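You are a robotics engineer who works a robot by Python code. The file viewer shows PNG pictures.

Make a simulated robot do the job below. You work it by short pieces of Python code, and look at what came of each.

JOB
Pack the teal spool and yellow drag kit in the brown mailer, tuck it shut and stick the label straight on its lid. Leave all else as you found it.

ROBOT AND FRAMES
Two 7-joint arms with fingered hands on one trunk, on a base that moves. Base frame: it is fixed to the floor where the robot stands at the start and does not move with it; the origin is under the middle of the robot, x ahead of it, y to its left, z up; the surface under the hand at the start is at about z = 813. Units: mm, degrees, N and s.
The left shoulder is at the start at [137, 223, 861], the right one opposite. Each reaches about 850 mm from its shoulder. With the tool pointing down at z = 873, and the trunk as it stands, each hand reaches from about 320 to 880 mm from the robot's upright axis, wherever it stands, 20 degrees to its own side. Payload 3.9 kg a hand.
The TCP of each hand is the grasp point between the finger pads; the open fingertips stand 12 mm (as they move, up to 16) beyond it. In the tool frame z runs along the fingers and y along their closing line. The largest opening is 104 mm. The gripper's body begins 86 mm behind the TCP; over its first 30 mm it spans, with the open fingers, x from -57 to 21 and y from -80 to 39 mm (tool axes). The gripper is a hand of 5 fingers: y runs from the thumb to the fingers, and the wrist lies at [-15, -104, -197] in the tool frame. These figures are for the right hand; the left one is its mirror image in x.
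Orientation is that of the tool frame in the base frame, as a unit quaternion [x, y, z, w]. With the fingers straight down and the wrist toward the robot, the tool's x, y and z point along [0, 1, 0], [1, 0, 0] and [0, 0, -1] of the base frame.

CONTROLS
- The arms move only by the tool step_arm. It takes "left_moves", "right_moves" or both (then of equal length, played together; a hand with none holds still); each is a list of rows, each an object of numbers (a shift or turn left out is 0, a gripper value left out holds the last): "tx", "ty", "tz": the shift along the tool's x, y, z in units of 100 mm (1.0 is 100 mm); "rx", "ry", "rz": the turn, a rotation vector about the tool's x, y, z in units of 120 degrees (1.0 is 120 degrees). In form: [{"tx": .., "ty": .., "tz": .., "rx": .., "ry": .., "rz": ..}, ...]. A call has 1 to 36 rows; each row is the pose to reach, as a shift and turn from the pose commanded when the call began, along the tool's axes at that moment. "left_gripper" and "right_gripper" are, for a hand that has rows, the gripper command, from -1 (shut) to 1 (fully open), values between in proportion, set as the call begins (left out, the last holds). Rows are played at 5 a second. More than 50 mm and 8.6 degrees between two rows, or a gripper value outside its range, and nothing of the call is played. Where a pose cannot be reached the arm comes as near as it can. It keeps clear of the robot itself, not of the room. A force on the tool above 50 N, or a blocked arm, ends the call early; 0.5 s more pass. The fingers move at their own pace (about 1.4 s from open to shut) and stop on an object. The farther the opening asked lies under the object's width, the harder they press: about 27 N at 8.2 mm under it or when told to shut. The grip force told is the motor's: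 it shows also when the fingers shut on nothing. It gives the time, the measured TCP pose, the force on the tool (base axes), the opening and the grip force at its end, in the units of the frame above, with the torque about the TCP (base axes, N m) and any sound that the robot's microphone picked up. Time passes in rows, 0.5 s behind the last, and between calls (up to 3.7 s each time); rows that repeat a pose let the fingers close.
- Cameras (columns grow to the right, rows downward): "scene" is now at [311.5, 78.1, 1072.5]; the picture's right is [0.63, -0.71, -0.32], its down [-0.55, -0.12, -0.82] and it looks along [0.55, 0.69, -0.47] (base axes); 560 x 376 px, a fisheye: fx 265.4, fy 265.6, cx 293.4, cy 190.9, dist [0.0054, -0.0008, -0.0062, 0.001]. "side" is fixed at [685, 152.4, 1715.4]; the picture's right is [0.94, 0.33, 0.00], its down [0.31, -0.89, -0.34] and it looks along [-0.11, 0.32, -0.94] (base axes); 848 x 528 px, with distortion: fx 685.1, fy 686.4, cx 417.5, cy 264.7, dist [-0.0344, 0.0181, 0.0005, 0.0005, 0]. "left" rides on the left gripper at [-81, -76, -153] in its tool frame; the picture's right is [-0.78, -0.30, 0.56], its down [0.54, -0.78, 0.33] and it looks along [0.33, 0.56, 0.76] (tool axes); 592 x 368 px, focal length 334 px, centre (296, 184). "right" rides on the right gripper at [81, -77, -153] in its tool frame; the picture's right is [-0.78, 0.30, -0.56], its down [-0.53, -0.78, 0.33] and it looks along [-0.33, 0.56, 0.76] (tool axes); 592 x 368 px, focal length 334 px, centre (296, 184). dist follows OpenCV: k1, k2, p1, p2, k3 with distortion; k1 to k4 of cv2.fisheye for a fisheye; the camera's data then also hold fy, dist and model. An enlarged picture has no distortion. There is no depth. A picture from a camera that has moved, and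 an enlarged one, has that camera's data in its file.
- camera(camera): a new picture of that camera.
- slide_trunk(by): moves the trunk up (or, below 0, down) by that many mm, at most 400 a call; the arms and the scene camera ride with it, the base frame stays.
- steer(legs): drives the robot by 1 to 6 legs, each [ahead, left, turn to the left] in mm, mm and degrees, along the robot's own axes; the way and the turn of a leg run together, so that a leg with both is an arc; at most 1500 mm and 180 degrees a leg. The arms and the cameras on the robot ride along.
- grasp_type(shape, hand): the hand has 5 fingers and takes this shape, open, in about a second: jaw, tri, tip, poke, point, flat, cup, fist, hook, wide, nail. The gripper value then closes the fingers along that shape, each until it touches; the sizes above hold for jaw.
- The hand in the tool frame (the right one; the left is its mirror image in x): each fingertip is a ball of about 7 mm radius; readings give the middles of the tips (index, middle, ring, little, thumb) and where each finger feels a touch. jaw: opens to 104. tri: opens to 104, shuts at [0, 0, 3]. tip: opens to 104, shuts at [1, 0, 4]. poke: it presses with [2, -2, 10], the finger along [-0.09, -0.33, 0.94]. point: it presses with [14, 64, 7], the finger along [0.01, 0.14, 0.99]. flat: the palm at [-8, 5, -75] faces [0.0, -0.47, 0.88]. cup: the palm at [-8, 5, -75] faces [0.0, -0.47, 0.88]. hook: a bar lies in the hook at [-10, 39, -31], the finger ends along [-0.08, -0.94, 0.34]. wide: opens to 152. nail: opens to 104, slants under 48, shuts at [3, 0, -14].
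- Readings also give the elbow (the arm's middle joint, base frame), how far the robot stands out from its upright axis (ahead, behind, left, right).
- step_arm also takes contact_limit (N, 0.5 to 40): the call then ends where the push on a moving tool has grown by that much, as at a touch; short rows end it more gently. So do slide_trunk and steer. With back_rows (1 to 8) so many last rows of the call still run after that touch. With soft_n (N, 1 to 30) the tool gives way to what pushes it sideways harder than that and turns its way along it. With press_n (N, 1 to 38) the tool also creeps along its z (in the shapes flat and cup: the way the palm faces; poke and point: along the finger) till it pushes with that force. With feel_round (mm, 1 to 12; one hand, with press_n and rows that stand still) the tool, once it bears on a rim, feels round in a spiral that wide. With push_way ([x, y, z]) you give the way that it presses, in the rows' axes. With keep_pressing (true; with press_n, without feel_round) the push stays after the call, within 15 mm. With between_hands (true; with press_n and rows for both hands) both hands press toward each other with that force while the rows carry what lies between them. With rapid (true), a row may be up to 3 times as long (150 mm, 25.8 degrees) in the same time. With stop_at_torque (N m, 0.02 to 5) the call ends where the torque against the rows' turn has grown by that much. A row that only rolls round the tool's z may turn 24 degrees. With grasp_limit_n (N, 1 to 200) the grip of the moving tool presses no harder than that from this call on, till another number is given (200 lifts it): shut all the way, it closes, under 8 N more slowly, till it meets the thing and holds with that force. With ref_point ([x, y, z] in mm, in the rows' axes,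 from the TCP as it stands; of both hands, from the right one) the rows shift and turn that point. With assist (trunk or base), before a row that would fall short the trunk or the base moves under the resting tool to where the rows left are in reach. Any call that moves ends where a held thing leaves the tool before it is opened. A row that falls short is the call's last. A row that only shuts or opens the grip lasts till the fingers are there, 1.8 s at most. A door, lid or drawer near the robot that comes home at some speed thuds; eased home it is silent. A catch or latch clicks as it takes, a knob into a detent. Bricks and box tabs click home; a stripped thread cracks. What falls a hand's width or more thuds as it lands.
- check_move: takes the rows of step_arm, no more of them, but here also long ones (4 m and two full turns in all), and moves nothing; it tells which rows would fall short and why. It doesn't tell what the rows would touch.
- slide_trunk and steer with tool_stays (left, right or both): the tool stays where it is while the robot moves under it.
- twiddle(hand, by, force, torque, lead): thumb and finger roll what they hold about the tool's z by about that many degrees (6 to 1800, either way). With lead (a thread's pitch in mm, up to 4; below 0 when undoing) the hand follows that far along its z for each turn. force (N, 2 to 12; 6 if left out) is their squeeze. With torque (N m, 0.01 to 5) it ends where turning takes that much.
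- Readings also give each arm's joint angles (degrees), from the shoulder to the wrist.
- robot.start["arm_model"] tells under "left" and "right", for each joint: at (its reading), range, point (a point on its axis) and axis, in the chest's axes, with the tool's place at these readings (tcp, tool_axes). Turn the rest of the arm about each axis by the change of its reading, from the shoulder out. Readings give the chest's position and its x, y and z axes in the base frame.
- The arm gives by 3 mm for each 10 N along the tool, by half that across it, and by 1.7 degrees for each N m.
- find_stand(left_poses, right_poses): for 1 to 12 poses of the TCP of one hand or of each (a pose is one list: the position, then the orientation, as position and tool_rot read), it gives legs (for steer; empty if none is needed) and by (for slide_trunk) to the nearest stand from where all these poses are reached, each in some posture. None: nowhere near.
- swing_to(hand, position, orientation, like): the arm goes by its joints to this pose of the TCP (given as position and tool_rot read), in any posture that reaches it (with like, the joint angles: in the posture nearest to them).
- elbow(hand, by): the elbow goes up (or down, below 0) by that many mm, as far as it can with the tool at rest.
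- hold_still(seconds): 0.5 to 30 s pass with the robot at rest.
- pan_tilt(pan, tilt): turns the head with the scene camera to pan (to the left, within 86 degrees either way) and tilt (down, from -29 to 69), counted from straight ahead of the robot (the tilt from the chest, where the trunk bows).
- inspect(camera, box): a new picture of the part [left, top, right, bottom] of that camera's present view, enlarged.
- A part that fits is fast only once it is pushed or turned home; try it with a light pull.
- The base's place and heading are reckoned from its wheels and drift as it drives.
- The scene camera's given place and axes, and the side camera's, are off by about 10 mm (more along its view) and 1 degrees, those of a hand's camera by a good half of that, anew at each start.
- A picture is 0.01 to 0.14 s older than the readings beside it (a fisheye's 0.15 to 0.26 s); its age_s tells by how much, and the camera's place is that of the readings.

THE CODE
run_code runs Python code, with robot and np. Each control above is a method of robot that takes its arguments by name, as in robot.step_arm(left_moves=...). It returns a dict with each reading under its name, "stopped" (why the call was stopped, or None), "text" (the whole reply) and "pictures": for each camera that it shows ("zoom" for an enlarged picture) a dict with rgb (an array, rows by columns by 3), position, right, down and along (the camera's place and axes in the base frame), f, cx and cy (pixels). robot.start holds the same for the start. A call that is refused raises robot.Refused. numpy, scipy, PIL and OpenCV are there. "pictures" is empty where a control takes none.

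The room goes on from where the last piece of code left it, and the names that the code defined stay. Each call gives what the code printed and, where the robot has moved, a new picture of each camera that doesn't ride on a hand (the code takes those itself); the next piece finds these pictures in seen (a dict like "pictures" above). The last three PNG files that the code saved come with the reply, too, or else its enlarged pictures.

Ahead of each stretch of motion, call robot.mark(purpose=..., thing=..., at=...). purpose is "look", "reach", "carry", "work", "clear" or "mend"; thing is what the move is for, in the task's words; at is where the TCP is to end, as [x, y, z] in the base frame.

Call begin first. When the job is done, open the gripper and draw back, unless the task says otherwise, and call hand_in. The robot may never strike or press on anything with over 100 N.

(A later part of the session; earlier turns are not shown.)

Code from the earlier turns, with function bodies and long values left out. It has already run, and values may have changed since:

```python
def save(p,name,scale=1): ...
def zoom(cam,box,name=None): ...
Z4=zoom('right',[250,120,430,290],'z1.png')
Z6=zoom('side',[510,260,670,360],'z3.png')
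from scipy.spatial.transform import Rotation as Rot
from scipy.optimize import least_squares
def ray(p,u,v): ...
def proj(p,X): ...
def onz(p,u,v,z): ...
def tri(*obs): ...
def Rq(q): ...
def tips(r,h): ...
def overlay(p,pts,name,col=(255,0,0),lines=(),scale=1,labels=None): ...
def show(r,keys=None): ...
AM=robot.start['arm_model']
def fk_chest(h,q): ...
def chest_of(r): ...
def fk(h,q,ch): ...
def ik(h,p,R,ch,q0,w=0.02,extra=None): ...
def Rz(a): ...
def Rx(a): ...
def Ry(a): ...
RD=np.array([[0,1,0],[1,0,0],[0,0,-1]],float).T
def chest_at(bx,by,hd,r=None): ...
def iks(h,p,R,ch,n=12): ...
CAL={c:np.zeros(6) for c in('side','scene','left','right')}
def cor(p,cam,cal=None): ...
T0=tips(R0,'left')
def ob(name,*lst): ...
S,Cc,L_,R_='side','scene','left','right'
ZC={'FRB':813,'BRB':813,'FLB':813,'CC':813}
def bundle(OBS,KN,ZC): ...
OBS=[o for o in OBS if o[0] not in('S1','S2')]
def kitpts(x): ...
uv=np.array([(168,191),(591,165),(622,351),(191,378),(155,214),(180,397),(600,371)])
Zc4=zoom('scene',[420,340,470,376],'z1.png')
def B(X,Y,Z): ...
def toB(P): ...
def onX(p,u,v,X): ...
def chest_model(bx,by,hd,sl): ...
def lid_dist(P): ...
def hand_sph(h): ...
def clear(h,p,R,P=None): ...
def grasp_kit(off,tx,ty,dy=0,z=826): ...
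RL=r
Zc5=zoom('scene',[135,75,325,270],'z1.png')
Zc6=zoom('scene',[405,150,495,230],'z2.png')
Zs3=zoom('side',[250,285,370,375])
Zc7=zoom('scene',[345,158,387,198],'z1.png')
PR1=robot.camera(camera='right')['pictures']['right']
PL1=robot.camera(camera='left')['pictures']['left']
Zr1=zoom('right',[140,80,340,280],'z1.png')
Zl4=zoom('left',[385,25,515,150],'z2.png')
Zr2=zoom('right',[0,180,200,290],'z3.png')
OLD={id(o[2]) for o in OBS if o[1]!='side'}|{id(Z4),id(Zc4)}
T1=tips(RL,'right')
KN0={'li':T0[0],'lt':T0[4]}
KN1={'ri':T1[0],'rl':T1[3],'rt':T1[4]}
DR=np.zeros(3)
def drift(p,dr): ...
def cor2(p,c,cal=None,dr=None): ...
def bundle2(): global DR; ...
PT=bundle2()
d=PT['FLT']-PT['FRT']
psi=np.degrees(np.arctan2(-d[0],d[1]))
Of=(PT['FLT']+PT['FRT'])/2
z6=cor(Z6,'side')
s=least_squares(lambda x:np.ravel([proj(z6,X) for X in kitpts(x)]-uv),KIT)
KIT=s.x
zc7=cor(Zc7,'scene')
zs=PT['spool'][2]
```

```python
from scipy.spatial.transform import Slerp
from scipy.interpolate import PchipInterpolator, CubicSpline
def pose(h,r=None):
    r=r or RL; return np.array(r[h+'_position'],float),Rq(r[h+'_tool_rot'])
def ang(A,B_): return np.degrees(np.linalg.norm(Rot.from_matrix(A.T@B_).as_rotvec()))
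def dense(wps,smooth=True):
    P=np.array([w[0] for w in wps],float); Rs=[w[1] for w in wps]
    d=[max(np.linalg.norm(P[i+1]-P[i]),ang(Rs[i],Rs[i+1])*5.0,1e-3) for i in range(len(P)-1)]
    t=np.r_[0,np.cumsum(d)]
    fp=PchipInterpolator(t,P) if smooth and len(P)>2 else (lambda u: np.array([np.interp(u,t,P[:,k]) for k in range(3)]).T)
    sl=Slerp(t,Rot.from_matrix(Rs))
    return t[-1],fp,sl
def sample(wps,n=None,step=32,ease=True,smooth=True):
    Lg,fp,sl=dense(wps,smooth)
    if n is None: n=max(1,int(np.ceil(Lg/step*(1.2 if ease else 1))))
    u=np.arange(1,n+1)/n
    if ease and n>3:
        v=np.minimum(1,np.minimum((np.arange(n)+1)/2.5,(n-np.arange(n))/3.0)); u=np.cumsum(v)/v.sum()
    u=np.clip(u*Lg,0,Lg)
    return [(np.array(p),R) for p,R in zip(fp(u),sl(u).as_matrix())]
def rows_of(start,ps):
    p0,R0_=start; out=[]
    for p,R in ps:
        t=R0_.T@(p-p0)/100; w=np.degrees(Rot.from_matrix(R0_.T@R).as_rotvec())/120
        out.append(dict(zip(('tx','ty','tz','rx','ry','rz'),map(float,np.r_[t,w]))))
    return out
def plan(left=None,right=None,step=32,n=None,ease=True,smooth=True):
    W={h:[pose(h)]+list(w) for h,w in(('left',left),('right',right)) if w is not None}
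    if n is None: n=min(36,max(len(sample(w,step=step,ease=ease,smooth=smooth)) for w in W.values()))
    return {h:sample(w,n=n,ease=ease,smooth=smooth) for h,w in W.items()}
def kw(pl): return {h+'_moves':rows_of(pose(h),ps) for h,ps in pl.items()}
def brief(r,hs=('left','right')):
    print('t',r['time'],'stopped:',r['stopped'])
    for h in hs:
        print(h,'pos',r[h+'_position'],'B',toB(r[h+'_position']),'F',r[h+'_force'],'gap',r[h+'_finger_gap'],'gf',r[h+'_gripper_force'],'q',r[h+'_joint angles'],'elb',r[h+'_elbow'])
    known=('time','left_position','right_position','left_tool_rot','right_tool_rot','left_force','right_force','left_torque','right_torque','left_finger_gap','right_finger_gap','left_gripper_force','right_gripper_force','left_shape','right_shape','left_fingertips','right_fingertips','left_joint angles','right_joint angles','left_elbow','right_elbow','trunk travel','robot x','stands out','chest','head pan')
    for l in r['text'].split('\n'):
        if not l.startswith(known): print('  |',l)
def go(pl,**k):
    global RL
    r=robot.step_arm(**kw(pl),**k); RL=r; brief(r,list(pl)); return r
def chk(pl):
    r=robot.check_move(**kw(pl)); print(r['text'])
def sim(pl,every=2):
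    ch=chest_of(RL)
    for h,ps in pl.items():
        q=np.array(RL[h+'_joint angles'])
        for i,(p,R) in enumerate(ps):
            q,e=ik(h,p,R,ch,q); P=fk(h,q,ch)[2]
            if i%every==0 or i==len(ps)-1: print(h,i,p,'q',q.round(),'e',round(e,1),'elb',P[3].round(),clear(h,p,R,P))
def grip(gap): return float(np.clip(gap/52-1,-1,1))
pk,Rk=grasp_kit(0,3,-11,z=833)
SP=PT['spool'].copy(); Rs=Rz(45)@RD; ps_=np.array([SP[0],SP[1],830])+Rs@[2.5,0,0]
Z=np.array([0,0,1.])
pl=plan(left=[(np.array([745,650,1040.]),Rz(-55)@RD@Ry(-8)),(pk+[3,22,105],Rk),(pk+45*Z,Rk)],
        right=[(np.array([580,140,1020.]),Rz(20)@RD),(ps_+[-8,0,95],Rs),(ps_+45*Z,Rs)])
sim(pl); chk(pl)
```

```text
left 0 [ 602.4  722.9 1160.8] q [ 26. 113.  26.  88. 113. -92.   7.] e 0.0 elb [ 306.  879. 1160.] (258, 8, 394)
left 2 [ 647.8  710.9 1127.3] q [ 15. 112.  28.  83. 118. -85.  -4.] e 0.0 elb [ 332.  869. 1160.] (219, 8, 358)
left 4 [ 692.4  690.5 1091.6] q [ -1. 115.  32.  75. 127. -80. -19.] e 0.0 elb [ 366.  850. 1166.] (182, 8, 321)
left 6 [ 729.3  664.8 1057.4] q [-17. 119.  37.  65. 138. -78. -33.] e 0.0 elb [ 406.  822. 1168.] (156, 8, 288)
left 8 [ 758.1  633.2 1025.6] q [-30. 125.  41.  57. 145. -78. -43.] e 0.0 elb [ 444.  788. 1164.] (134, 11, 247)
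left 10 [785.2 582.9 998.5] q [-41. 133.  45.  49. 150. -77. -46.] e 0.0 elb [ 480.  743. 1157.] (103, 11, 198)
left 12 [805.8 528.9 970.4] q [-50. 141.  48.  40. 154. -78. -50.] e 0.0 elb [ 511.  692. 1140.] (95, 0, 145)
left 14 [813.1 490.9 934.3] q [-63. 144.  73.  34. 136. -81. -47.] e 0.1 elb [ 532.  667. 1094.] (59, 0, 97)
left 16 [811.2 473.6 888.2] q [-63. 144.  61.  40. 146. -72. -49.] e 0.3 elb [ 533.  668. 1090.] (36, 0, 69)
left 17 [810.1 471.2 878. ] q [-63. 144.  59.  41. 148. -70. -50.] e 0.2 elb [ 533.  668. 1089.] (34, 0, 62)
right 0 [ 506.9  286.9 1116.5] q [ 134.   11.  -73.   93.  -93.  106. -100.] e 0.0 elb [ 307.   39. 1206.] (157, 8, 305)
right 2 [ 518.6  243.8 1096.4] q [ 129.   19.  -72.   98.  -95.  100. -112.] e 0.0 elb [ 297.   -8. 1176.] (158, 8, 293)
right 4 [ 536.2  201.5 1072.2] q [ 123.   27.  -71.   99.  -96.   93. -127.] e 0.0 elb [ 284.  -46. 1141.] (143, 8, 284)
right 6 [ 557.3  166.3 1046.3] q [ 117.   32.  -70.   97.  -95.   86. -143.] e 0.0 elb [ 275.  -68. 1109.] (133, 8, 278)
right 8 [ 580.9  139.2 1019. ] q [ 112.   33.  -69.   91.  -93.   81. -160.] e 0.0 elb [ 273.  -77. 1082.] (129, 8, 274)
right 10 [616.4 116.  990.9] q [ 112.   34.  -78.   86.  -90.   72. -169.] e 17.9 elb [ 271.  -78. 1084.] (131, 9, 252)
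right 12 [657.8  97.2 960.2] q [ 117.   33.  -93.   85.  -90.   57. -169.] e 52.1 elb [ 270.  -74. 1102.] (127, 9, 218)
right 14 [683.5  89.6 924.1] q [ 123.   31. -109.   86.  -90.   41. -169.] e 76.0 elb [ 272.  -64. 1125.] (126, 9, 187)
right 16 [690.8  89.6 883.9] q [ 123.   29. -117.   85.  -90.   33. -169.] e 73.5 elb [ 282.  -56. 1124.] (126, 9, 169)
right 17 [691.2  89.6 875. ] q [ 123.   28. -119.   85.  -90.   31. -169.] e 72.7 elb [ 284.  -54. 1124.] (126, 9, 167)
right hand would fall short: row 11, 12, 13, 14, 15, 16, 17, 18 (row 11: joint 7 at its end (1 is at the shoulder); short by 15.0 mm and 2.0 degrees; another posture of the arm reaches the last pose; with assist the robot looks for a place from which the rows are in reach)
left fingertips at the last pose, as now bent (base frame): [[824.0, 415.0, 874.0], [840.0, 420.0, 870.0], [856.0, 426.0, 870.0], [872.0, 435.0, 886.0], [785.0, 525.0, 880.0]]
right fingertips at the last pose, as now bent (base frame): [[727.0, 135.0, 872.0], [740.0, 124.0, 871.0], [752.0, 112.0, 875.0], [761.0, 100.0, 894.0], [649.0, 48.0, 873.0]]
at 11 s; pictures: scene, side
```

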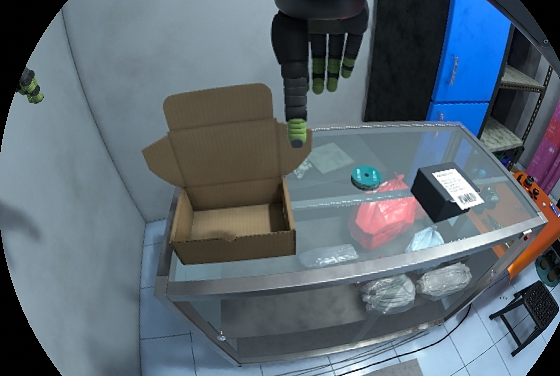

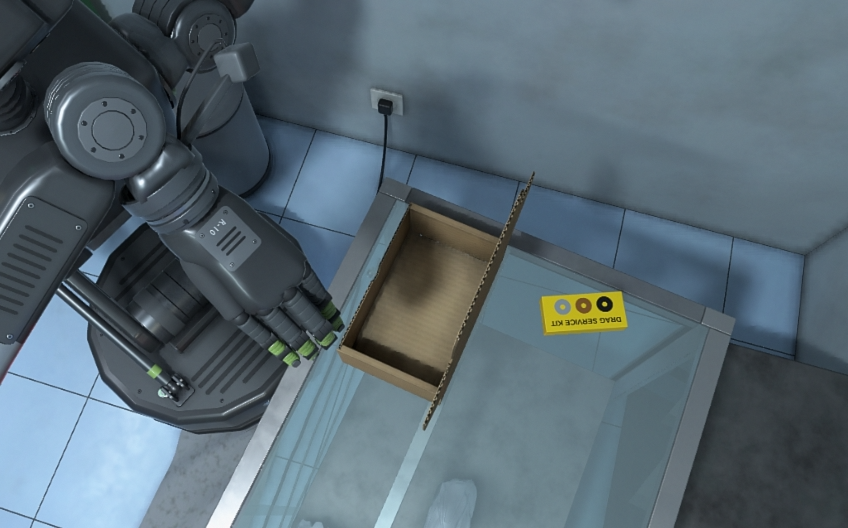

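```python
def margin(h,q):
    rg=np.array(AM[h]['range']); return np.minimum(q-rg[:,0],rg[:,1]-q)
def best(h,p,R,n=25,ch=None,top=5):
    ch=ch or chest_of(RL); rg=np.array(AM[h]['range']); mid=rg.mean(1); hw=(rg[:,1]-rg[:,0])/2
    out=[]
    for q in iks(h,p,R,ch,n):
        def f(q):
            pp,RR,P=fk(h,q,ch)
            return np.r_[pp-p,np.degrees(Rot.from_matrix(RR@R.T).as_rotvec())*3,((q-mid)/hw)**2*1.5]
        s=least_squares(f,q,bounds=(rg[:,0]+2,rg[:,1]-2),max_nfev=60)
        if not any(np.abs(s.x-o[1]).max()<15 for o in out): out.append((s.cost,s.x))
    out.sort(key=lambda o:o[0])
    for c,q in out[:top]:
        P=fk(h,q,ch)[2]; print('  ',h,round(c,2),q.round(),'m',margin(h,q).min().round(),'elb',P[3].round(),clear(h,p,R,P))
    return [o[1] for o in out]
Rkp=Rz(psi)@RD@Ry(-11)@Rx(3); pkp=B(76,0,25)
print('kit pick'); a=best('left',pk,Rk)
print('kit place'); a=best('left',pkp,Rkp)
print('spool pick'); a=best('right',ps_,Rs)
print('spool place'); a=best('right',B(76,0,42),Rz(55)@RD)
```

```text
kit pick
   left 0.52 [ 87.  34. -47.  42.  87. -86. -42.] m 29.0 elb [536. 661. 971.] (24, 0, 15)
   left 0.59 [ 83.  29. -27.  42.  70. -93. -43.] m 22.0 elb [536. 639. 950.] (24, 0, 4)
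   left 0.88 [102.  39. -92.  42. -57.  73. 135.] m 37.0 elb [ 536.  679. 1029.] (24, 0, 30)
   left 0.92 [ 92.  37. -61.  42. -81.  81. 138.] m 34.0 elb [536. 671. 989.] (24, 0, 21)
   left 0.93 [  81.   15.   13.   42.   29. -105.  -53.] m 10.0 elb [534. 574. 934.] (24, 0, -25)
kit place
   left 0.84 [ 86.  54. -71. 125.  54. -87.  86.] m 19.0 elb [496. 762. 978.] (13, 8, 114)
   left 1.19 [ 101.   56.  -87.  125. -123.   80.  -89.] m 19.0 elb [ 497.  767. 1023.] (13, 8, 114)
   left 1.58 [-41. 133.  47. 125.  64. -56. 105.] m 14.0 elb [ 481.  739. 1158.] (13, 8, 114)
spool pick
   right 0.41 [ 89.  18. -60.  52.  86. -73. -39.] m 41.0 elb [331. -15. 969.] (129, 9, 197)
   right 0.56 [ 80.   9. -30.  52.  60. -86. -42.] m 29.0 elb [344.  26. 925.] (129, 9, 197)
   right 0.85 [ 99.  21. -85.  52. -71.  63. 140.] m 32.0 elb [ 327.  -28. 1016.] (129, 9, 197)
   right 2.33 [119. -21. 137.  52.  89.  71.  85.] m 2.0 elb [ 386.  168. 1107.] (129, 9, 178)
spool place
   right 0.59 [ 96.   1. -77.  78.  81. -64.   1.] m 24.0 elb [380.  76. 997.] (-4, 8, 60)
   right 2.13 [ 126.   -3. -118.   78.  -52.   32.  170.] m 2.0 elb [ 364.  105. 1150.] (-4, 8, 60)
   right 2.52 [  74.  -11.  -46.   78. -128.   89.  170.] m 2.0 elb [366. 147. 890.] (-4, 8, 60)
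at 11 s; pictures: none, as the robot has not moved
```

```python
def swing_sim(h,q1,n=11):
    ch=chest_of(RL); q0=np.array(RL[h+'_joint angles'])
    for t in np.linspace(0,1,n):
        q=q0+(q1-q0)*t; p,R,P=fk(h,q,ch)
        print(round(t,1),'tcp',p.round(),'B',toB(p).round(),'z',R[:,2].round(1),'wrist',P[5].round(),'elb',P[3].round(),clear(h,p,R,P))
ch=chest_of(RL)
for tgt,al in [((600,70,1000),30),((660,80,960),40)]:
    q1,e=ik('right',np.array(tgt,float),Rz(al)@RD,ch,[100,20,-70,65,88,-80,-30]); print(tgt,q1,e); swing_sim('right',q1)
pl=plan(left=[(np.array([745,650,1040.]),Rz(-55)@RD@Ry(-8)),(pk+[3,22,105],Rk),(pk+45*Z,Rk),(pk,Rk),(pk+[0,10,70],Rk),(np.array([760,650,940.]),Rk),(B(60,230,130),Rz(-35)@RD@Ry(-11)),(B(70,60,125),Rkp),(pkp+60*Z,Rkp),(pkp,Rkp)],n=36,ease=False)
sim(pl); chk(pl)
```

```text
(600, 70, 1000) [105.   35.4 -63.1  79.7  91.  -82.1  -4.9] 0.007449546656858341
0.0 tcp [ 502.  296. 1121.] B [ -23. -117.  308.] z [ 0. -0. -1.] wrist [ 398.  318. 1317.] elb [ 307.   49. 1212.] (160, 8, 310)
0.1 tcp [ 481.  374. 1119.] B [-51. -41. 306.] z [-0.2  0.5 -0.9] wrist [ 417.  289. 1316.] elb [ 310.   32. 1197.] (151, 8, 298)
0.2 tcp [ 458.  433. 1174.] B [-78.  16. 361.] z [-0.3  0.8 -0.4] wrist [ 435.  259. 1312.] elb [ 310.   16. 1181.] (187, 7, 287)
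0.3 tcp [ 462.  448. 1266.] B [-76.  31. 453.] z [-0.3  0.9  0.1] wrist [ 451.  229. 1306.] elb [ 310.    1. 1165.] (216, 9, 279)
0.4 tcp [ 506.  409. 1357.] B [-29.  -4. 544.] z [-0.1  0.8  0.6] wrist [ 467.  197. 1297.] elb [ 308.  -14. 1148.] (236, 9, 273)
0.5 tcp [ 581.  325. 1405.] B [ 53. -82. 592.] z [0.3 0.4 0.9] wrist [ 480.  165. 1285.] elb [ 305.  -28. 1132.] (238, 0, 270)
0.6 tcp [ 662.  222. 1387.] B [ 142. -178.  574.] z [ 0.7 -0.1  0.7] wrist [ 492.  133. 1271.] elb [ 300.  -41. 1115.] (216, 0, 272)
0.7 tcp [ 718.  132. 1304.] B [ 205. -263.  491.] z [ 0.9 -0.3  0.2] wrist [ 502.  101. 1255.] elb [ 294.  -54. 1099.] (208, 0, 278)
0.8 tcp [ 727.   77. 1186.] B [ 218. -317.  373.] z [ 0.8 -0.4 -0.4] wrist [ 509.   69. 1237.] elb [ 286.  -65. 1082.] (207, 0, 288)
0.9 tcp [ 684.   61. 1074.] B [ 176. -337.  261.] z [ 0.5 -0.2 -0.8] wrist [ 515.   37. 1218.] elb [ 278.  -76. 1067.] (199, 9, 294)
1.0 tcp [ 600.   70. 1000.] B [  92. -335.  187.] z [-0.  0. -1.] wrist [ 517.    5. 1197.] elb [ 268.  -86. 1051.] (177, 9, 300)
(660, 80, 960) [102.7  24.6 -64.   60.3  93.  -79.9 -24.7] 0.0009613016899478149
0.0 tcp [ 502.  296. 1121.] B [ -23. -117.  308.] z [ 0. -0. -1.] wrist [ 398.  318. 1317.] elb [ 307.   49. 1212.] (160, 8, 310)
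0.1 tcp [ 486.  377. 1120.] B [-47. -38. 307.] z [-0.2  0.5 -0.9] wrist [ 425.  292. 1317.] elb [ 313.   37. 1196.] (145, 8, 293)
0.2 tcp [ 471.  439. 1176.] B [-66.  23. 363.] z [-0.4  0.8 -0.4] wrist [ 450.  264. 1314.] elb [ 318.   26. 1180.] (174, 7, 276)
0.3 tcp [ 486.  455. 1271.] B [-53.  40. 458.] z [-0.3  0.9  0.1] wrist [ 475.  234. 1306.] elb [ 321.   16. 1163.] (203, 9, 262)
0.4 tcp [ 542.  412. 1362.] B [  7.   2. 549.] z [-0.1  0.8  0.7] wrist [ 499.  203. 1295.] elb [ 323.    6. 1146.] (221, 9, 250)
0.5 tcp [ 629.  321. 1406.] B [101. -82. 593.] z [0.3 0.3 0.9] wrist [ 521.  171. 1281.] elb [ 325.   -4. 1129.] (227, 9, 242)
0.6 tcp [ 718.  211. 1376.] B [ 199. -185.  563.] z [ 0.7 -0.1  0.7] wrist [ 540.  137. 1262.] elb [ 325.  -13. 1111.] (211, 0, 240)
0.7 tcp [ 777.  117. 1279.] B [ 265. -273.  466.] z [ 0.9 -0.4  0.2] wrist [ 557.  104. 1240.] elb [ 324.  -21. 1093.] (185, 0, 243)
0.8 tcp [ 785.   65. 1150.] B [ 277. -325.  337.] z [ 0.8 -0.5 -0.4] wrist [ 571.   70. 1215.] elb [ 321.  -29. 1076.] (168, 0, 251)
0.9 tcp [ 741.   58. 1031.] B [ 233. -335.  218.] z [ 0.5 -0.3 -0.8] wrist [ 582.   35. 1188.] elb [ 318.  -37. 1058.] (172, 9, 250)
1.0 tcp [660.  80. 960.] B [ 151. -320.  147.] z [ 0. -0. -1.] wrist [ 590.    1. 1157.] elb [ 314.  -44. 1041.] (142, 9, 255)
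left 0 [ 622.3  718.6 1146.4] q [ 22. 112.  27.  86. 115. -89.   2.] e 0.0 elb [ 317.  876. 1158.] (241, 8, 378)
left 2 [ 677.8  698.3 1103.8] q [  5. 114.  30.  77. 124. -81. -14.] e 0.0 elb [ 353.  858. 1164.] (194, 8, 333)
left 4 [ 723.4  669.7 1063.4] q [-14. 119.  36.  67. 136. -78. -30.] e 0.0 elb [ 398.  827. 1169.] (160, 8, 294)
left 6 [ 757.8  633.6 1025.8] q [-30. 125.  41.  57. 145. -78. -43.] e 0.0 elb [ 443.  789. 1164.] (134, 11, 247)
left 8 [789.1 574.1 994.2] q [-42. 134.  45.  48. 151. -77. -47.] e 0.0 elb [ 485.  735. 1155.] (100, 11, 190)
left 10 [809.9 513.8 959.8] q [-53. 144.  49.  37. 155. -78. -51.] e 0.0 elb [ 518.  677. 1132.] (81, 0, 128)
left 12 [811.4 477.6 907.8] q [-63. 144.  66.  38. 141. -76. -48.] e 0.0 elb [ 532.  668. 1091.] (40, 0, 80)
left 14 [810.1 471.2 834.5] q [-63. 144.  48.  45. 157. -63. -55.] e 3.4 elb [ 533.  670. 1086.] (24, 0, 40)
left 16 [810.1 479.5 898.3] q [-61. 144.  58.  40. 148. -73. -50.] e 0.0 elb [ 530.  669. 1098.] (39, 0, 79)
left 18 [802.6 532.  922.4] q [-57. 139.  57.  41. 147. -77. -52.] e 0.0 elb [ 518.  701. 1108.] (80, 0, 118)
left 20 [780.8 620.1 935.9] q [-52. 129.  56.  45. 145. -83. -56.] e 0.0 elb [ 492.  754. 1112.] (110, 9, 179)
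left 22 [748.6 649.8 940.6] q [-44. 119.  53.  58. 139. -79. -50.] e 0.0 elb [ 454.  805. 1112.] (103, 9, 207)
left 24 [671.6 645.4 942.3] q [-29.  99.  54.  91. 119. -73. -19.] e 0.0 elb [ 378.  876. 1067.] (74, 9, 203)
left 26 [614.2 636.4 943. ] q [-24.  85.  60. 112. 103. -76.   7.] e 0.0 elb [ 334.  899. 1011.] (82, 8, 218)
left 28 [611.1 592.7 942.4] q [-25.  90.  59. 120.  93. -73.  31.] e 0.0 elb [ 349.  893. 1033.] (53, 8, 194)
left 30 [609.8 508.  940.2] q [-30. 107.  58. 125.  84. -68.  65.] e 0.0 elb [ 401.  854. 1102.] (17, 8, 145)
left 32 [610.  434.1 928.1] q [-35. 124.  59. 124.  79. -67.  88.] e 0.0 elb [ 450.  788. 1152.] (16, 8, 121)
left 34 [610.8 404.8 876. ] q [-43. 129.  57. 124.  70. -63.  97.] e 0.0 elb [ 477.  756. 1145.] (13, 8, 114)
left 35 [610.8 404.8 838. ] q [-48. 130.  55. 125.  63. -61. 102.] e 0.0 elb [ 487.  751. 1129.] (13, 8, 114)
every row is in reach
left fingertips at the last pose, as now bent (base frame): [[666.0, 393.0, 834.0], [668.0, 409.0, 830.0], [671.0, 426.0, 830.0], [670.0, 445.0, 846.0], [550.0, 409.0, 840.0]]
at 11 s; pictures: scene, side
```

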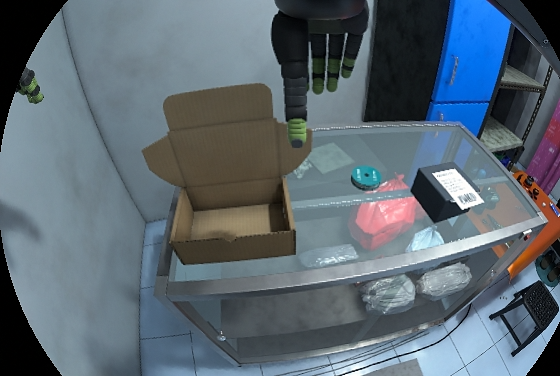

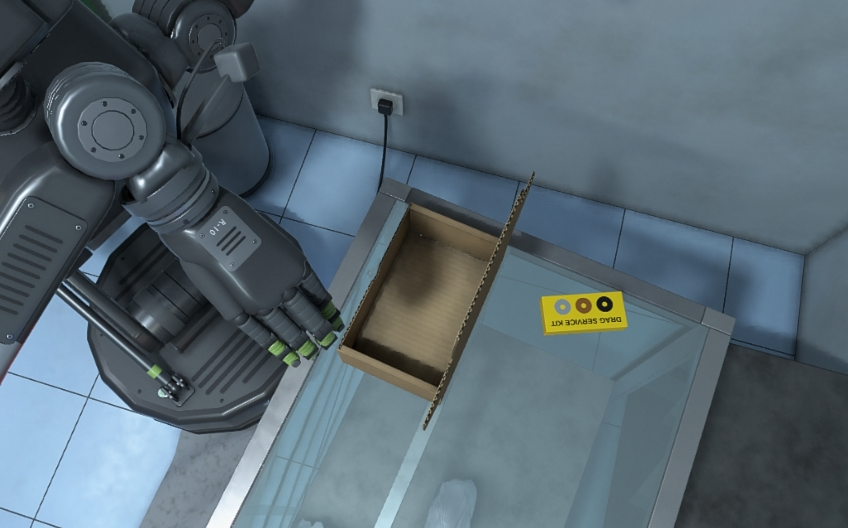

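```python
def frame(z,y):
    z=np.array(z,float); z/=np.linalg.norm(z); y=np.array(y,float); y-=z*(y@z); y/=np.linalg.norm(y)
    return np.array([np.cross(y,z),y,z]).T
def FB(z,y): return Rz(psi)@frame(z,y)
zc6=cor(Zc6,'scene')
LAB=[onz(zc6,*q,885) for q in [(143,205),(273,180),(467,341),(318,375)]]
print(LAB,[np.linalg.norm(LAB[i]-LAB[i-1]).round(1) for i in range(4)])
print([onz(zc6,*q,885) for q in [(71,185),(269,147),(440,284),(221,330),(251,336),(440,296)]])
lp=(LAB[2]+LAB[3])/2+[12,0,0]
KP={'spool a-20':(ps_,Rz(-20)@RD),'spool a0':(ps_,Rz(0)@RD),'place a-5':(B(76,0,42),Rz(-5)@RD),'place a25':(B(76,0,42),Rz(25)@RD),
 'wing p30':(B(90,-150,140),FB([0,.87,-.5],[1,0,0])),'wing p30 end':(B(35,-80,140),FB([0,.87,-.5],[1,0,0])),
 'label thumb below':(lp,frame([1,0,-.1],[0,0,1])),'label thumb above':(lp,frame([1,0,-.1],[0,0,-1])),
 'lay thumb below':(B(70,-40,112),FB([0,.9,-.42],[0,0,1])),'lay thumb above':(B(70,-40,112),FB([0,.94,-.34],[0,0,-1]))}
for k,(p,R) in KP.items():
    print(k); best('right',p,R,n=16,top=4)
```

```text
[array([607.8, -34.2, 885. ]), array([ 610. , -110.3,  885. ]), array([ 494. , -112.3,  885. ]), array([491.8, -35.5, 885. ])] [np.float64(115.9), np.float64(76.2), np.float64(116.1), np.float64(76.9)]
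[array([630.2,  -8.8, 885. ]), array([ 634.6, -127.9,  885. ]), array([ 526.6, -130. ,  885. ]), array([524.1, -13.7, 885. ]), array([517.9, -23.9, 885. ]), array([ 520. , -123.7,  885. ])]
spool a-20
   right 0.38 [ 93.  22. -75.  75.  50. -76.  53.] m 39.0 elb [323. -29. 984.] (20, 0, 108)
   right 0.47 [ 80.  16. -53.  75.  34. -85.  42.] m 30.0 elb [327.  -0. 922.] (20, 0, 108)
   right 0.84 [ 67.  -1. -21.  75.   6. -93.  21.] m 22.0 elb [338.  90. 858.] (20, 0, 108)
   right 0.97 [ 107.   22.  -99.   75. -115.   64. -119.] m 45.0 elb [ 322.  -33. 1052.] (20, 0, 108)
spool a0
   right 0.28 [ 95.  25. -78.  74.  64. -64.  30.] m 48.0 elb [311. -46. 993.] (58, 0, 141)
   right 0.36 [ 78.  17. -47.  74.  44. -79.  19.] m 36.0 elb [318.  -7. 913.] (58, 0, 141)
   right 1.11 [ 104.   26.  -94.   74. -107.   56. -146.] m 26.0 elb [ 310.  -48. 1038.] (58, 0, 141)
place a-5
   right 1.13 [ 94.  -8. -78.  84.  46. -92.  71.] m 15.0 elb [391. 126. 990.] (14, 8, 124)
   right 1.38 [ 115.   -8. -100.   84. -113.   73.  -96.] m 15.0 elb [ 384.  125. 1099.] (14, 8, 124)
place a25
   right 0.67 [ 93.  -1. -76.  86.  57. -75.  41.] m 22.0 elb [382.  87. 984.] (-3, 8, 103)
wing p30
   right 0.18 [ 76.  32. -53. 100.  80. -49.  62.] m 44.0 elb [263. -67. 915.] (28, 8, 189)
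   right 0.49 [  78.   33.  -55.  100.  -99.   47. -117.] m 44.0 elb [262. -71. 923.] (28, 8, 189)
   right 1.5 [ 134.   29. -134.  100.   49.   11.  134.] m 13.0 elb [ 258.  -51. 1172.] (28, 8, 189)
   right 2.34 [-63. 143.  71. 100. 120. -13.  50.] m 3.0 elb [ 253.  -90. 1093.] (28, 8, 189)
wing p30 end
   right 0.31 [ 77.  29. -58. 114.  63. -50.  84.] m 30.0 elb [274. -56. 911.] (55, 8, 191)
   right 0.58 [  87.   34.  -71.  114. -115.   41.  -89.] m 30.0 elb [271. -77. 962.] (55, 8, 191)
label thumb below
   right 0.08 [  9.  44.  -4. 105.  31.  27.  14.] m 39.0 elb [ -1. -42. 787.] (375, 11, 467)
   right 0.1 [ 16.  60. -24. 105.  63.  40.  -8.] m 39.0 elb [   1. -101.  857.] (375, 11, 468)
   right 0.11 [  9.  28.   8. 105. -16.  24.  53.] m 39.0 elb [ 23.  21. 738.] (375, 11, 467)
   right 0.65 [ 17.   6.  26. 105. 116. -41. -91.] m 29.0 elb [ 97. 116. 703.] (375, 11, 468)
label thumb above
   right 0.59 [  62.   77.  -50.  122. -116.   52.   27.] m 22.0 elb [  32. -150.  980.] (330, 8, 411)
   right 0.88 [ -26.  111.   24.  122. -117.   28.   45.] m 22.0 elb [  47. -143. 1113.] (330, 8, 411)
   right 0.91 [ -17.  126.    6.  122.   45.  -14. -107.] m 21.0 elb [  80. -113. 1187.] (330, 8, 411)
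   right 1.02 [  74.   79.  -63.  122.   65.  -49. -151.] m 21.0 elb [  31. -152.  996.] (330, 8, 411)
lay thumb below
   right 0.3 [ 80.  15. -73.  69. -10.  56.  84.] m 38.0 elb [327.   7. 911.] (10, 5, 78)
   right 0.84 [ 62.   2. -35.  69. 125. -69. -73.] m 25.0 elb [314.  83. 828.] (10, 5, 78)
   right 1.57 [ 100.   15. -109.   69. -148.  -60. -120.] m 16.0 elb [ 347.    2. 1009.] (10, 5, 78)
lay thumb above
   right 0.5 [106.  13. -85.  79. -66.  71. -41.] m 36.0 elb [ 354.   13. 1052.] (42, 0, 88)
   right 1.19 [101.  12. -77.  79. 107. -77. 141.] m 31.0 elb [ 357.   17. 1025.] (42, 0, 88)
at 11 s; pictures: none, as the robot has not moved
```

```python
Rs=Rz(-5)@RD; ps_=np.array([SP[0],SP[1],829])+Rs@[2.5,0,0]
pl=plan(left=[(np.array([745,650,1040.]),Rz(-55)@RD@Ry(-8)),(pk+[3,22,105],Rk),(pk+40*Z,Rk)],
        right=[(np.array([565,130,1030.]),Rz(-10)@RD),(ps_+[-15,-5,105],Rs),(ps_+40*Z,Rs)])
sim({'right':pl['right']},3)
c=robot.check_move(**kw(pl)); print(c['text'])
if c['text'].startswith('every row'):
    robot.mark(purpose='reach',thing='yellow drag kit and teal spool',at=[float(v) for v in pk+40*Z])
    r=go(pl,left_gripper=grip(72),right_gripper=grip(96))
    for h in('left','right'): print(h,r[h+'_fingertips'],tips(r,h))
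    PL2=robot.camera(camera='left')['pictures']['left']; PR2=robot.camera(camera='right')['pictures']['right']
    kp=kitpts(KIT)
    overlay(cor(PL2,'left'),list(tips(r,'left')),'z1.png',lines=[kp[:4]+kp[:1]],scale=1.5)
    circ=[SP+37*np.array([np.cos(a),np.sin(a),0]) for a in np.linspace(0,2*np.pi,25)]
    overlay(cor(PR2,'right'),list(tips(r,'right'))+[SP],'z2.png',lines=[circ],scale=1.5)
```

```text
right 0 [ 505.7  286.  1117.1] q [135.  11. -73.  93. -93. 106. -99.] e 0.0 elb [ 306.   40. 1208.] (160, 8, 306)
right 3 [ 519.1  214.7 1089.1] q [ 129.   22.  -74.  100.  -96.  102. -108.] e 0.0 elb [ 288.  -21. 1173.] (171, 8, 292)
right 6 [ 544.9  155.7 1054.4] q [ 123.   30.  -75.  100. -100.   95. -119.] e 0.0 elb [ 271.  -60. 1136.] (170, 8, 278)
right 9 [ 580.1  119.1 1016.2] q [ 117.   33.  -77.   96. -104.   87. -128.] e 0.0 elb [ 268.  -74. 1107.] (160, 9, 259)
right 12 [643.2  93.1 973.2] q [ 112.   29.  -79.   83. -107.   78. -139.] e 0.0 elb [ 291.  -61. 1082.] (142, 10, 219)
right 15 [683.7  85.5 918.8] q [ 106.   26.  -81.   74. -109.   71. -144.] e 0.0 elb [ 310.  -47. 1055.] (96, 0, 175)
right 18 [693.2  90.3 869. ] q [ 102.   25.  -83.   73. -113.   66. -143.] e 0.0 elb [ 315.  -43. 1031.] (57, 0, 144)
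every row is in reach
left fingertips at the last pose, as now bent (base frame): [[824.0, 415.0, 869.0], [840.0, 420.0, 865.0], [856.0, 426.0, 865.0], [872.0, 435.0, 881.0], [785.0, 525.0, 875.0]]
right fingertips at the last pose, as now bent (base frame): [[751.0, 92.0, 866.0], [750.0, 75.0, 865.0], [749.0, 58.0, 869.0], [746.0, 43.0, 888.0], [634.0, 96.0, 867.0]]
t 16.0 stopped: None
left pos [809.0, 469.7, 876.0] B [268.4  80.7  63. ] F [-0.1, 0.7, 0.7] gap 71.6 gf 0.1 q [-61.1, 142.3, 57.8, 45.3, 147.4, -68.6, -48.5] elb [529.7, 677.0, 1093.9]
right pos [692.3, 91.1, 868.1] B [ 182.5 -306.1   55.1] F [0.5, 0.0, 0.8] gap 97.2 gf 0.1 q [106.6, 25.6, -89.9, 75.4, -109.1, 63.3, -140.4] elb [311.9, -47.9, 1046.0]
  | left joints allow a turn about the tool's z of: [10.0, -100.0]
  | right joints allow a turn about the tool's z of: [90.0, -20.0]
left [[-5.9, 43.2, 4.2], [10.5, 43.0, 3.9], [26.4, 43.5, 0.0], [41.4, 45.1, -13.3], [-0.2, -44.0, 3.0]] [[819.5 427.5 870.8]
 [834.2 434.  867.9]
 [849.5 439.8 868.7]
 [866.3 444.5 878.7]
 [791.3 510.1 875.4]]
right [[6.1, 52.8, 4.8], [-11.2, 55.3, 3.8], [-26.7, 55.5, 0.0], [-42.7, 55.2, -17.9], [-0.2, -55.9, 2.7]] [[745.4  92.8 863.3]
 [746.5  75.3 864.3]
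 [745.4  59.9 868.2]
 [743.8  44.  886.1]
 [636.6  95.6 865.4]]
at 16 s; pictures: scene, side, z1.png, z2.png
```

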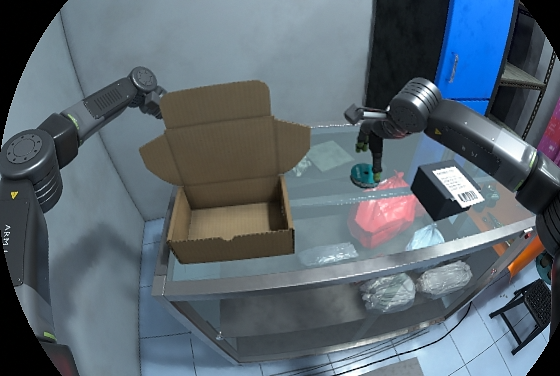

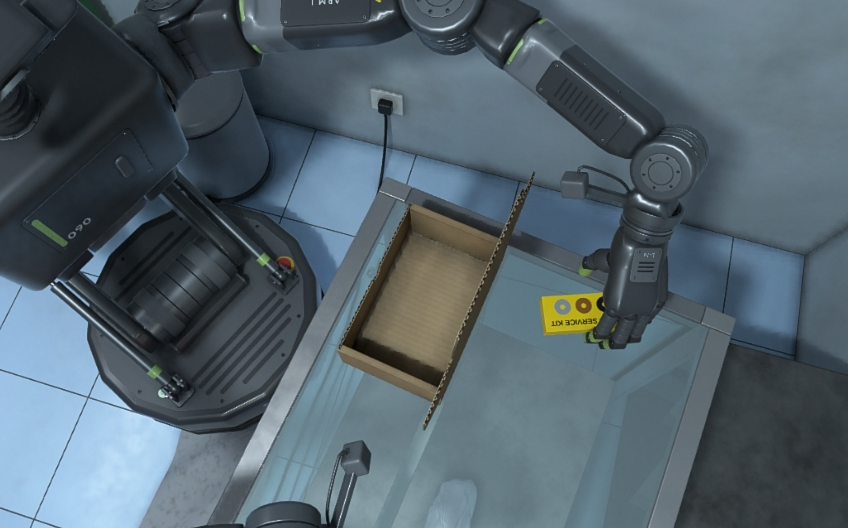

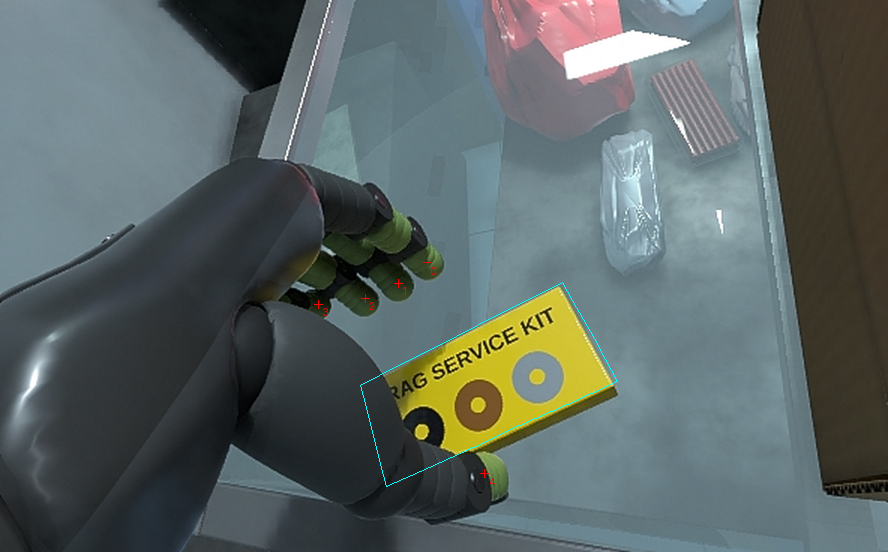

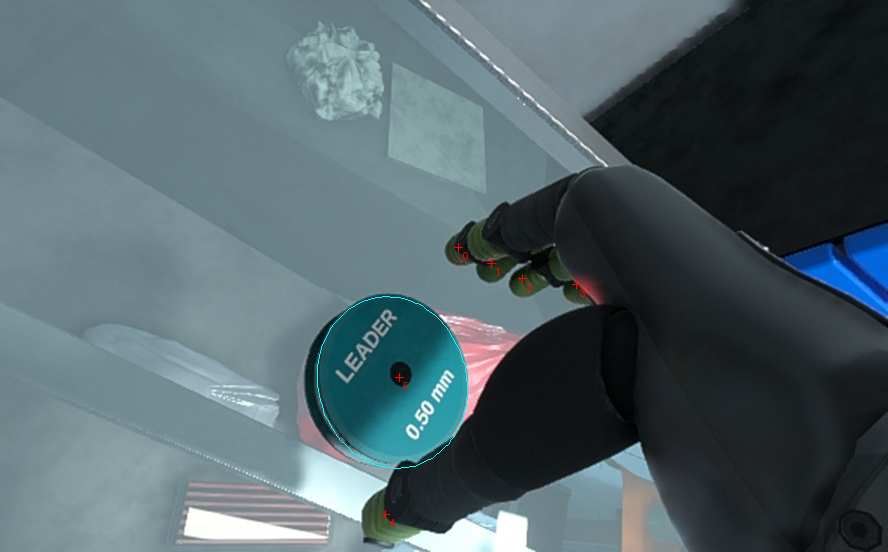

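```python
pk,Rk=grasp_kit(0,1,-11,z=829.3); ps_=np.array([SP[0]+0.5,SP[1],826.8])+Rs@[2.5,0,0]
pl=plan(left=[(pk,Rk)],right=[(ps_,Rs)],n=4,ease=False)
sim(pl,4)
robot.mark(purpose='reach',thing='yellow drag kit and teal spool',at=[float(v) for v in pk])
r=go(pl,contact_limit=5)
for h in('left','right'): print(h,tips(r,h))
ok=r['stopped'] is None and all(np.linalg.norm(pose(h)[0]-p)<3 for h,p in(('left',pk),('right',ps_)))
if ok:
    r=robot.step_arm(left_moves=[{}],right_moves=[{}],left_gripper=-1,right_gripper=-1,grasp_limit_n=12); RL=r; brief(r)
    for h in('left','right'): print(h,r[h+'_fingertips'])
PL2=robot.camera(camera='left')['pictures']['left']; PR2=robot.camera(camera='right')['pictures']['right']
save(PL2,'z1.png',1.5); save(PR2,'z2.png',1.5)
```

```text
left 0 [809.3 470.1 864.3] q [-63. 143.  58.  44. 148. -68. -50.] e 0.0 elb [ 534.  673. 1084.] (32, 0, 55)
left 3 [810.1 471.2 829.3] q [-63. 143.  48.  46. 160. -62. -57.] e 0.0 elb [ 535.  672. 1082.] (20, 0, 39)
right 0 [692.6  90.9 857.8] q [ 106.   25.  -90.   75. -110.   62. -140.] e 0.0 elb [ 315.  -47. 1043.] (52, 0, 139)
right 3 [693.7  90.3 826.8] q [ 103.   25.  -92.   75. -112.   60. -139.] e 0.0 elb [ 316.  -48. 1028.] (46, 0, 131)
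t 18.7 stopped: None
left pos [809.8, 470.6, 827.7] B [269.1  81.7  14.7] F [-1.0, 1.1, 3.9] gap 71.6 gf 0.1 q [-66.2, 140.4, 59.3, 47.3, 148.0, -62.9, -52.0] elb [533.2, 686.5, 1066.8]
right pos [693.3, 88.6, 826.8] B [ 183.7 -308.5   13.8] F [0.1, 0.1, -0.5] gap 97.2 gf 0.0 q [102.8, 25.8, -91.2, 75.3, -111.9, 59.4, -139.1] elb [311.9, -48.0, 1027.7]
  | left_touch: [-, [14.8, 43.8, 12.1], -, -, -]
  | left joints allow a turn about the tool's z of: [0.0, -100.0]
  | right joints allow a turn about the tool's z of: [90.0, -20.0]
left [[820.5 428.3 823.9]
 [835.3 434.8 821.1]
 [850.5 440.7 822. ]
 [867.1 445.7 832.2]
 [792.  510.9 825.6]]
right [[746.4  90.3 822. ]
 [747.5  72.9 822.9]
 [746.4  57.4 826.6]
 [744.7  41.3 844.3]
 [637.6  93.1 824.1]]
t 20.9 stopped: None
left pos [809.6, 470.7, 827.4] B [268.9  81.7  14.4] F [0.4, 0.1, 2.2] gap 44.5 gf 12.2 q [-66.2, 140.3, 59.3, 47.4, 148.0, -62.9, -52.1] elb [531.2, 687.1, 1066.2]
right pos [693.4, 88.6, 826.8] B [ 183.8 -308.5   13.8] F [0.2, 0.0, 0.4] gap 69.1 gf 12.1 q [102.8, 25.8, -91.2, 75.3, -111.9, 59.4, -139.1] elb [311.9, -48.0, 1027.7]
  | left_mean force: [0.05, -0.58, 2.95]
  | left_touch: [[-6.0, 22.4, 4.0], [12.7, 23.6, 7.0], [28.4, 21.8, 3.2], -, [0.0, -26.5, 4.0]]
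  | right_mean force: [0.06, 0.2, -0.04]
  | right_touch: [[5.8, 40.0, -3.6], [-9.9, 36.8, 1.3], -, -, [0.3, -31.8, -7.2]]
  | left joints allow a turn about the tool's z of: [0.0, -100.0]
  | right joints allow a turn about the tool's z of: [90.0, -20.0]
left [[-5.5, 28.0, 3.6], [10.5, 27.5, 2.5], [26.0, 27.0, -1.1], [42.7, 25.3, -11.7], [-1.3, -33.1, 3.7]]
right [[5.5, 47.6, 5.8], [-12.6, 38.4, 4.4], [-26.9, 40.3, 0.0], [-43.2, 41.7, -11.8], [0.9, -33.9, 3.3]]
at 21 s; pictures: scene, side, z1.png, z2.png
```

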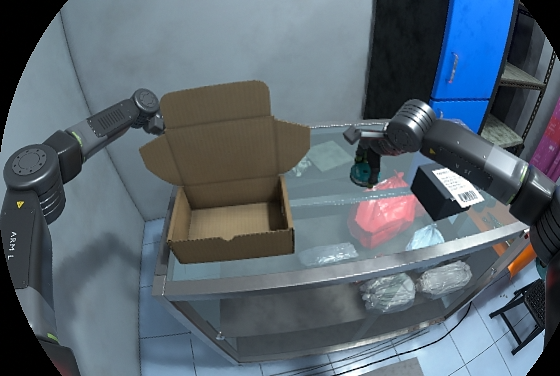

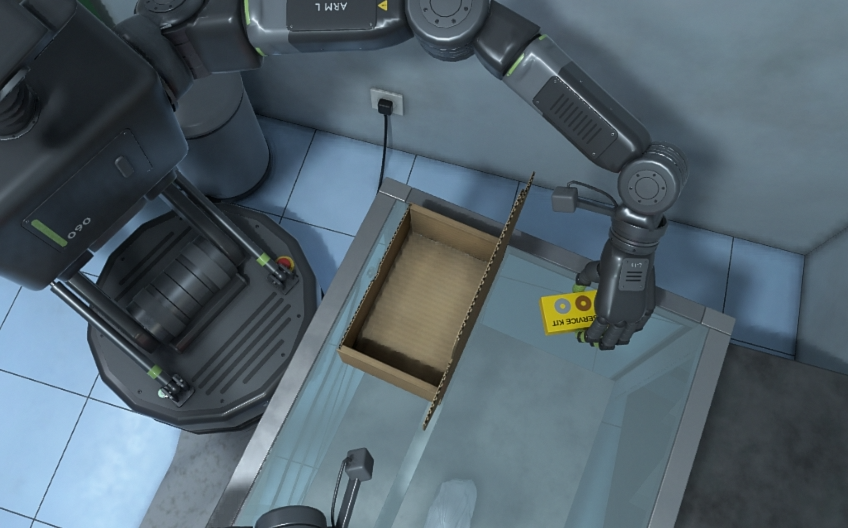

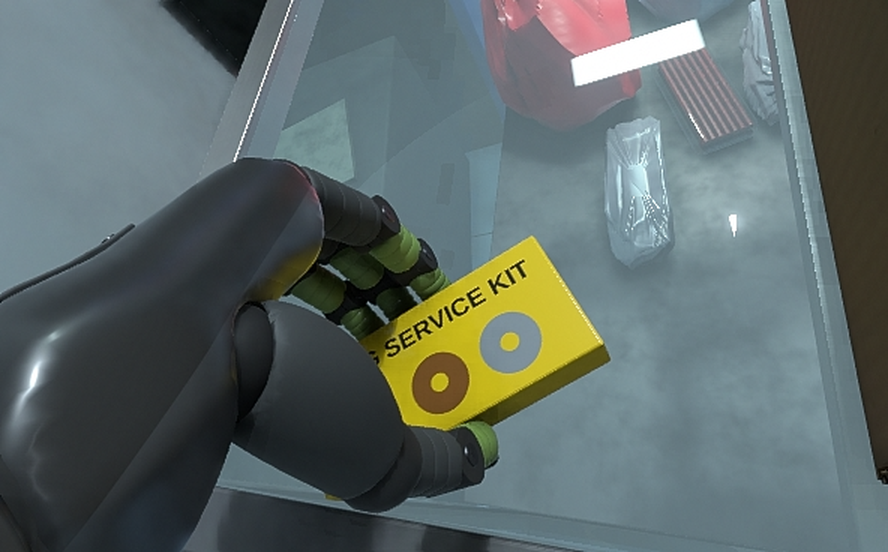

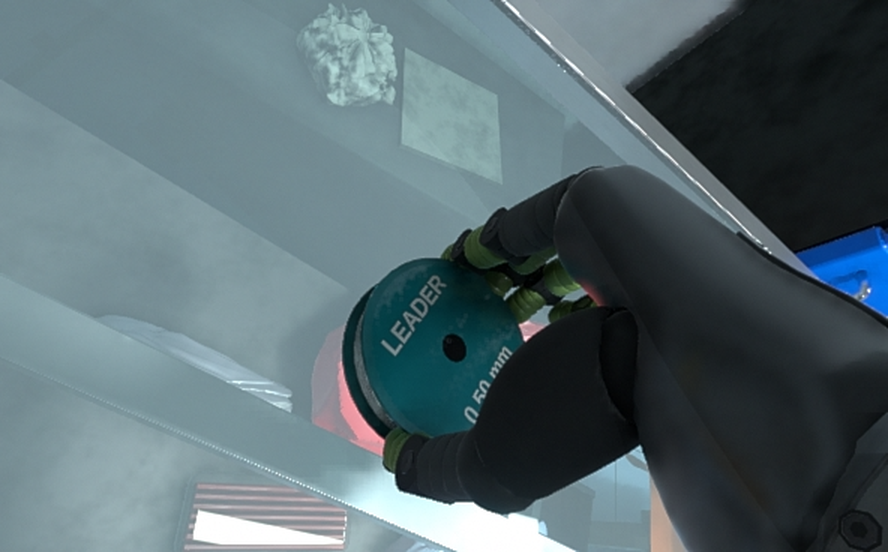

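```python
pL,RLk=pose('left'); pR,RRs=pose('right')
hub=onz(cor(PR2,'right'),455/1.5,348/1.5,831); print('hub in tool',RRs.T@(hub-pR))
Rkp=Rz(psi-(KIT[2]-90))@RLk
pkp=B(79,0,14.4+5)
pl=plan(left=[(pL+[2,8,65],RLk),(np.array([770,640,940.]),RLk),(B(70,235,135),Rz(30)@RLk),(B(72,50,128),Rkp),(pkp+70*Z,Rkp),(pkp+14*Z,Rkp)],
        right=[(pR+[0,0,50],RRs),(B(72,-270,125),Rz(10)@RRs)],n=32)
sim({'left':pl['left']},3)
c=robot.check_move(**kw(pl)); print(c['text'])
if c['text'].startswith('every row'):
    robot.mark(purpose='carry',thing='yellow drag kit',at=[float(v) for v in pkp])
    r=go(pl)
    PL2=robot.camera(camera='left')['pictures']['left']; PR2=robot.camera(camera='right')['pictures']['right']
    save(PL2,'z1.png',1.5); save(PR2,'z2.png',1.5)
```

```text
hub in tool [-1.4  4.7 -4.2]
left 0 [810.3 470.9 838.4] q [-63. 143.  51.  45. 157. -63. -55.] e 0.0 elb [ 534.  673. 1082.] (22, 0, 43)
left 3 [811.5 481.1 896.1] q [-58. 143.  50.  42. 156. -70. -53.] e 0.0 elb [ 528.  673. 1106.] (41, 0, 81)
left 6 [801.7 550.4 921.7] q [-53. 136.  49.  44. 155. -76. -56.] e 0.0 elb [ 511.  713. 1116.] (92, 10, 131)
left 9 [780.4 629.8 936.8] q [-48. 128.  47.  45. 152. -81. -60.] e 0.0 elb [ 487.  758. 1119.] (114, 9, 188)
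left 12 [735.4 640.  943.4] q [-33. 116.  42.  69. 141. -72. -44.] e 0.0 elb [ 433.  820. 1123.] (90, 9, 202)
left 15 [648.9 639.7 947.3] q [-12.  94.  41.  99. 114. -73.  -9.] e 0.0 elb [ 360.  886. 1052.] (74, 9, 207)
left 18 [620.1 630.4 947.9] q [ -8.  86.  46. 112. 100. -78.  13.] e 0.0 elb [ 344.  894. 1012.] (80, 8, 213)
left 21 [613.8 560.1 946.2] q [-12.  97.  43. 122.  91. -69.  43.] e 0.0 elb [ 365.  882. 1066.] (26, 8, 177)
left 24 [610.9 472.8 942.4] q [-20. 118.  46. 126.  83. -62.  78.] e 0.0 elb [ 412.  821. 1158.] (16, 8, 135)
left 27 [613.5 408.1 912.6] q [-29. 132.  48. 124.  77. -59.  96.] e 0.0 elb [ 453.  752. 1190.] (11, 8, 118)
left 30 [613.8 404.5 855.3] q [-37. 134.  46. 126.  65. -56. 105.] e 0.0 elb [ 475.  740. 1169.] (10, 8, 117)
left 31 [613.8 404.5 846.4] q [-38. 134.  45. 126.  63. -56. 106.] e 0.0 elb [ 478.  738. 1165.] (10, 8, 117)
every row is in reach
left fingertips at the last pose, as now bent (base frame): [[641.0, 396.0, 843.0], [641.0, 413.0, 841.0], [643.0, 430.0, 841.0], [642.0, 448.0, 850.0], [580.0, 407.0, 844.0]]
right fingertips at the last pose, as now bent (base frame): [[633.0, 148.0, 933.0], [626.0, 130.0, 934.0], [628.0, 115.0, 938.0], [631.0, 99.0, 950.0], [552.0, 136.0, 935.0]]
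t 27.8 stopped: None
left pos [614.8, 405.1, 844.0] B [80.   0.7 31. ] F [-0.4, 0.2, -0.9] gap 41.4 gf 11.8 q [-40.6, 132.6, 47.8, 126.3, 62.2, -57.6, 105.6] elb [479.5, 742.7, 1157.6]
right pos [585.7, 138.4, 937.5] B [  72.5 -267.5  124.5] F [0.1, 0.0, -0.5] gap 66.4 gf 12.3 q [113.9, 36.4, -86.0, 101.2, -102.7, 71.1, -136.6] elb [259.2, -87.4, 1086.6]
  | left_touch: [[-5.3, 21.9, 3.7], [10.1, 20.8, 4.0], [26.8, 20.9, -0.3], [42.1, 18.4, -12.0], [0.2, -27.1, 2.8]]
  | right_touch: [[5.6, 41.7, -4.6], [-8.9, 37.1, 2.0], -, -, [-1.2, -32.0, -6.8]]
  | left joints allow a turn about the tool's z of: [40.0, -70.0]
  | right joints allow a turn about the tool's z of: [150.0, -20.0]
at 28 s; pictures: scene, side, z1.png, z2.png
```

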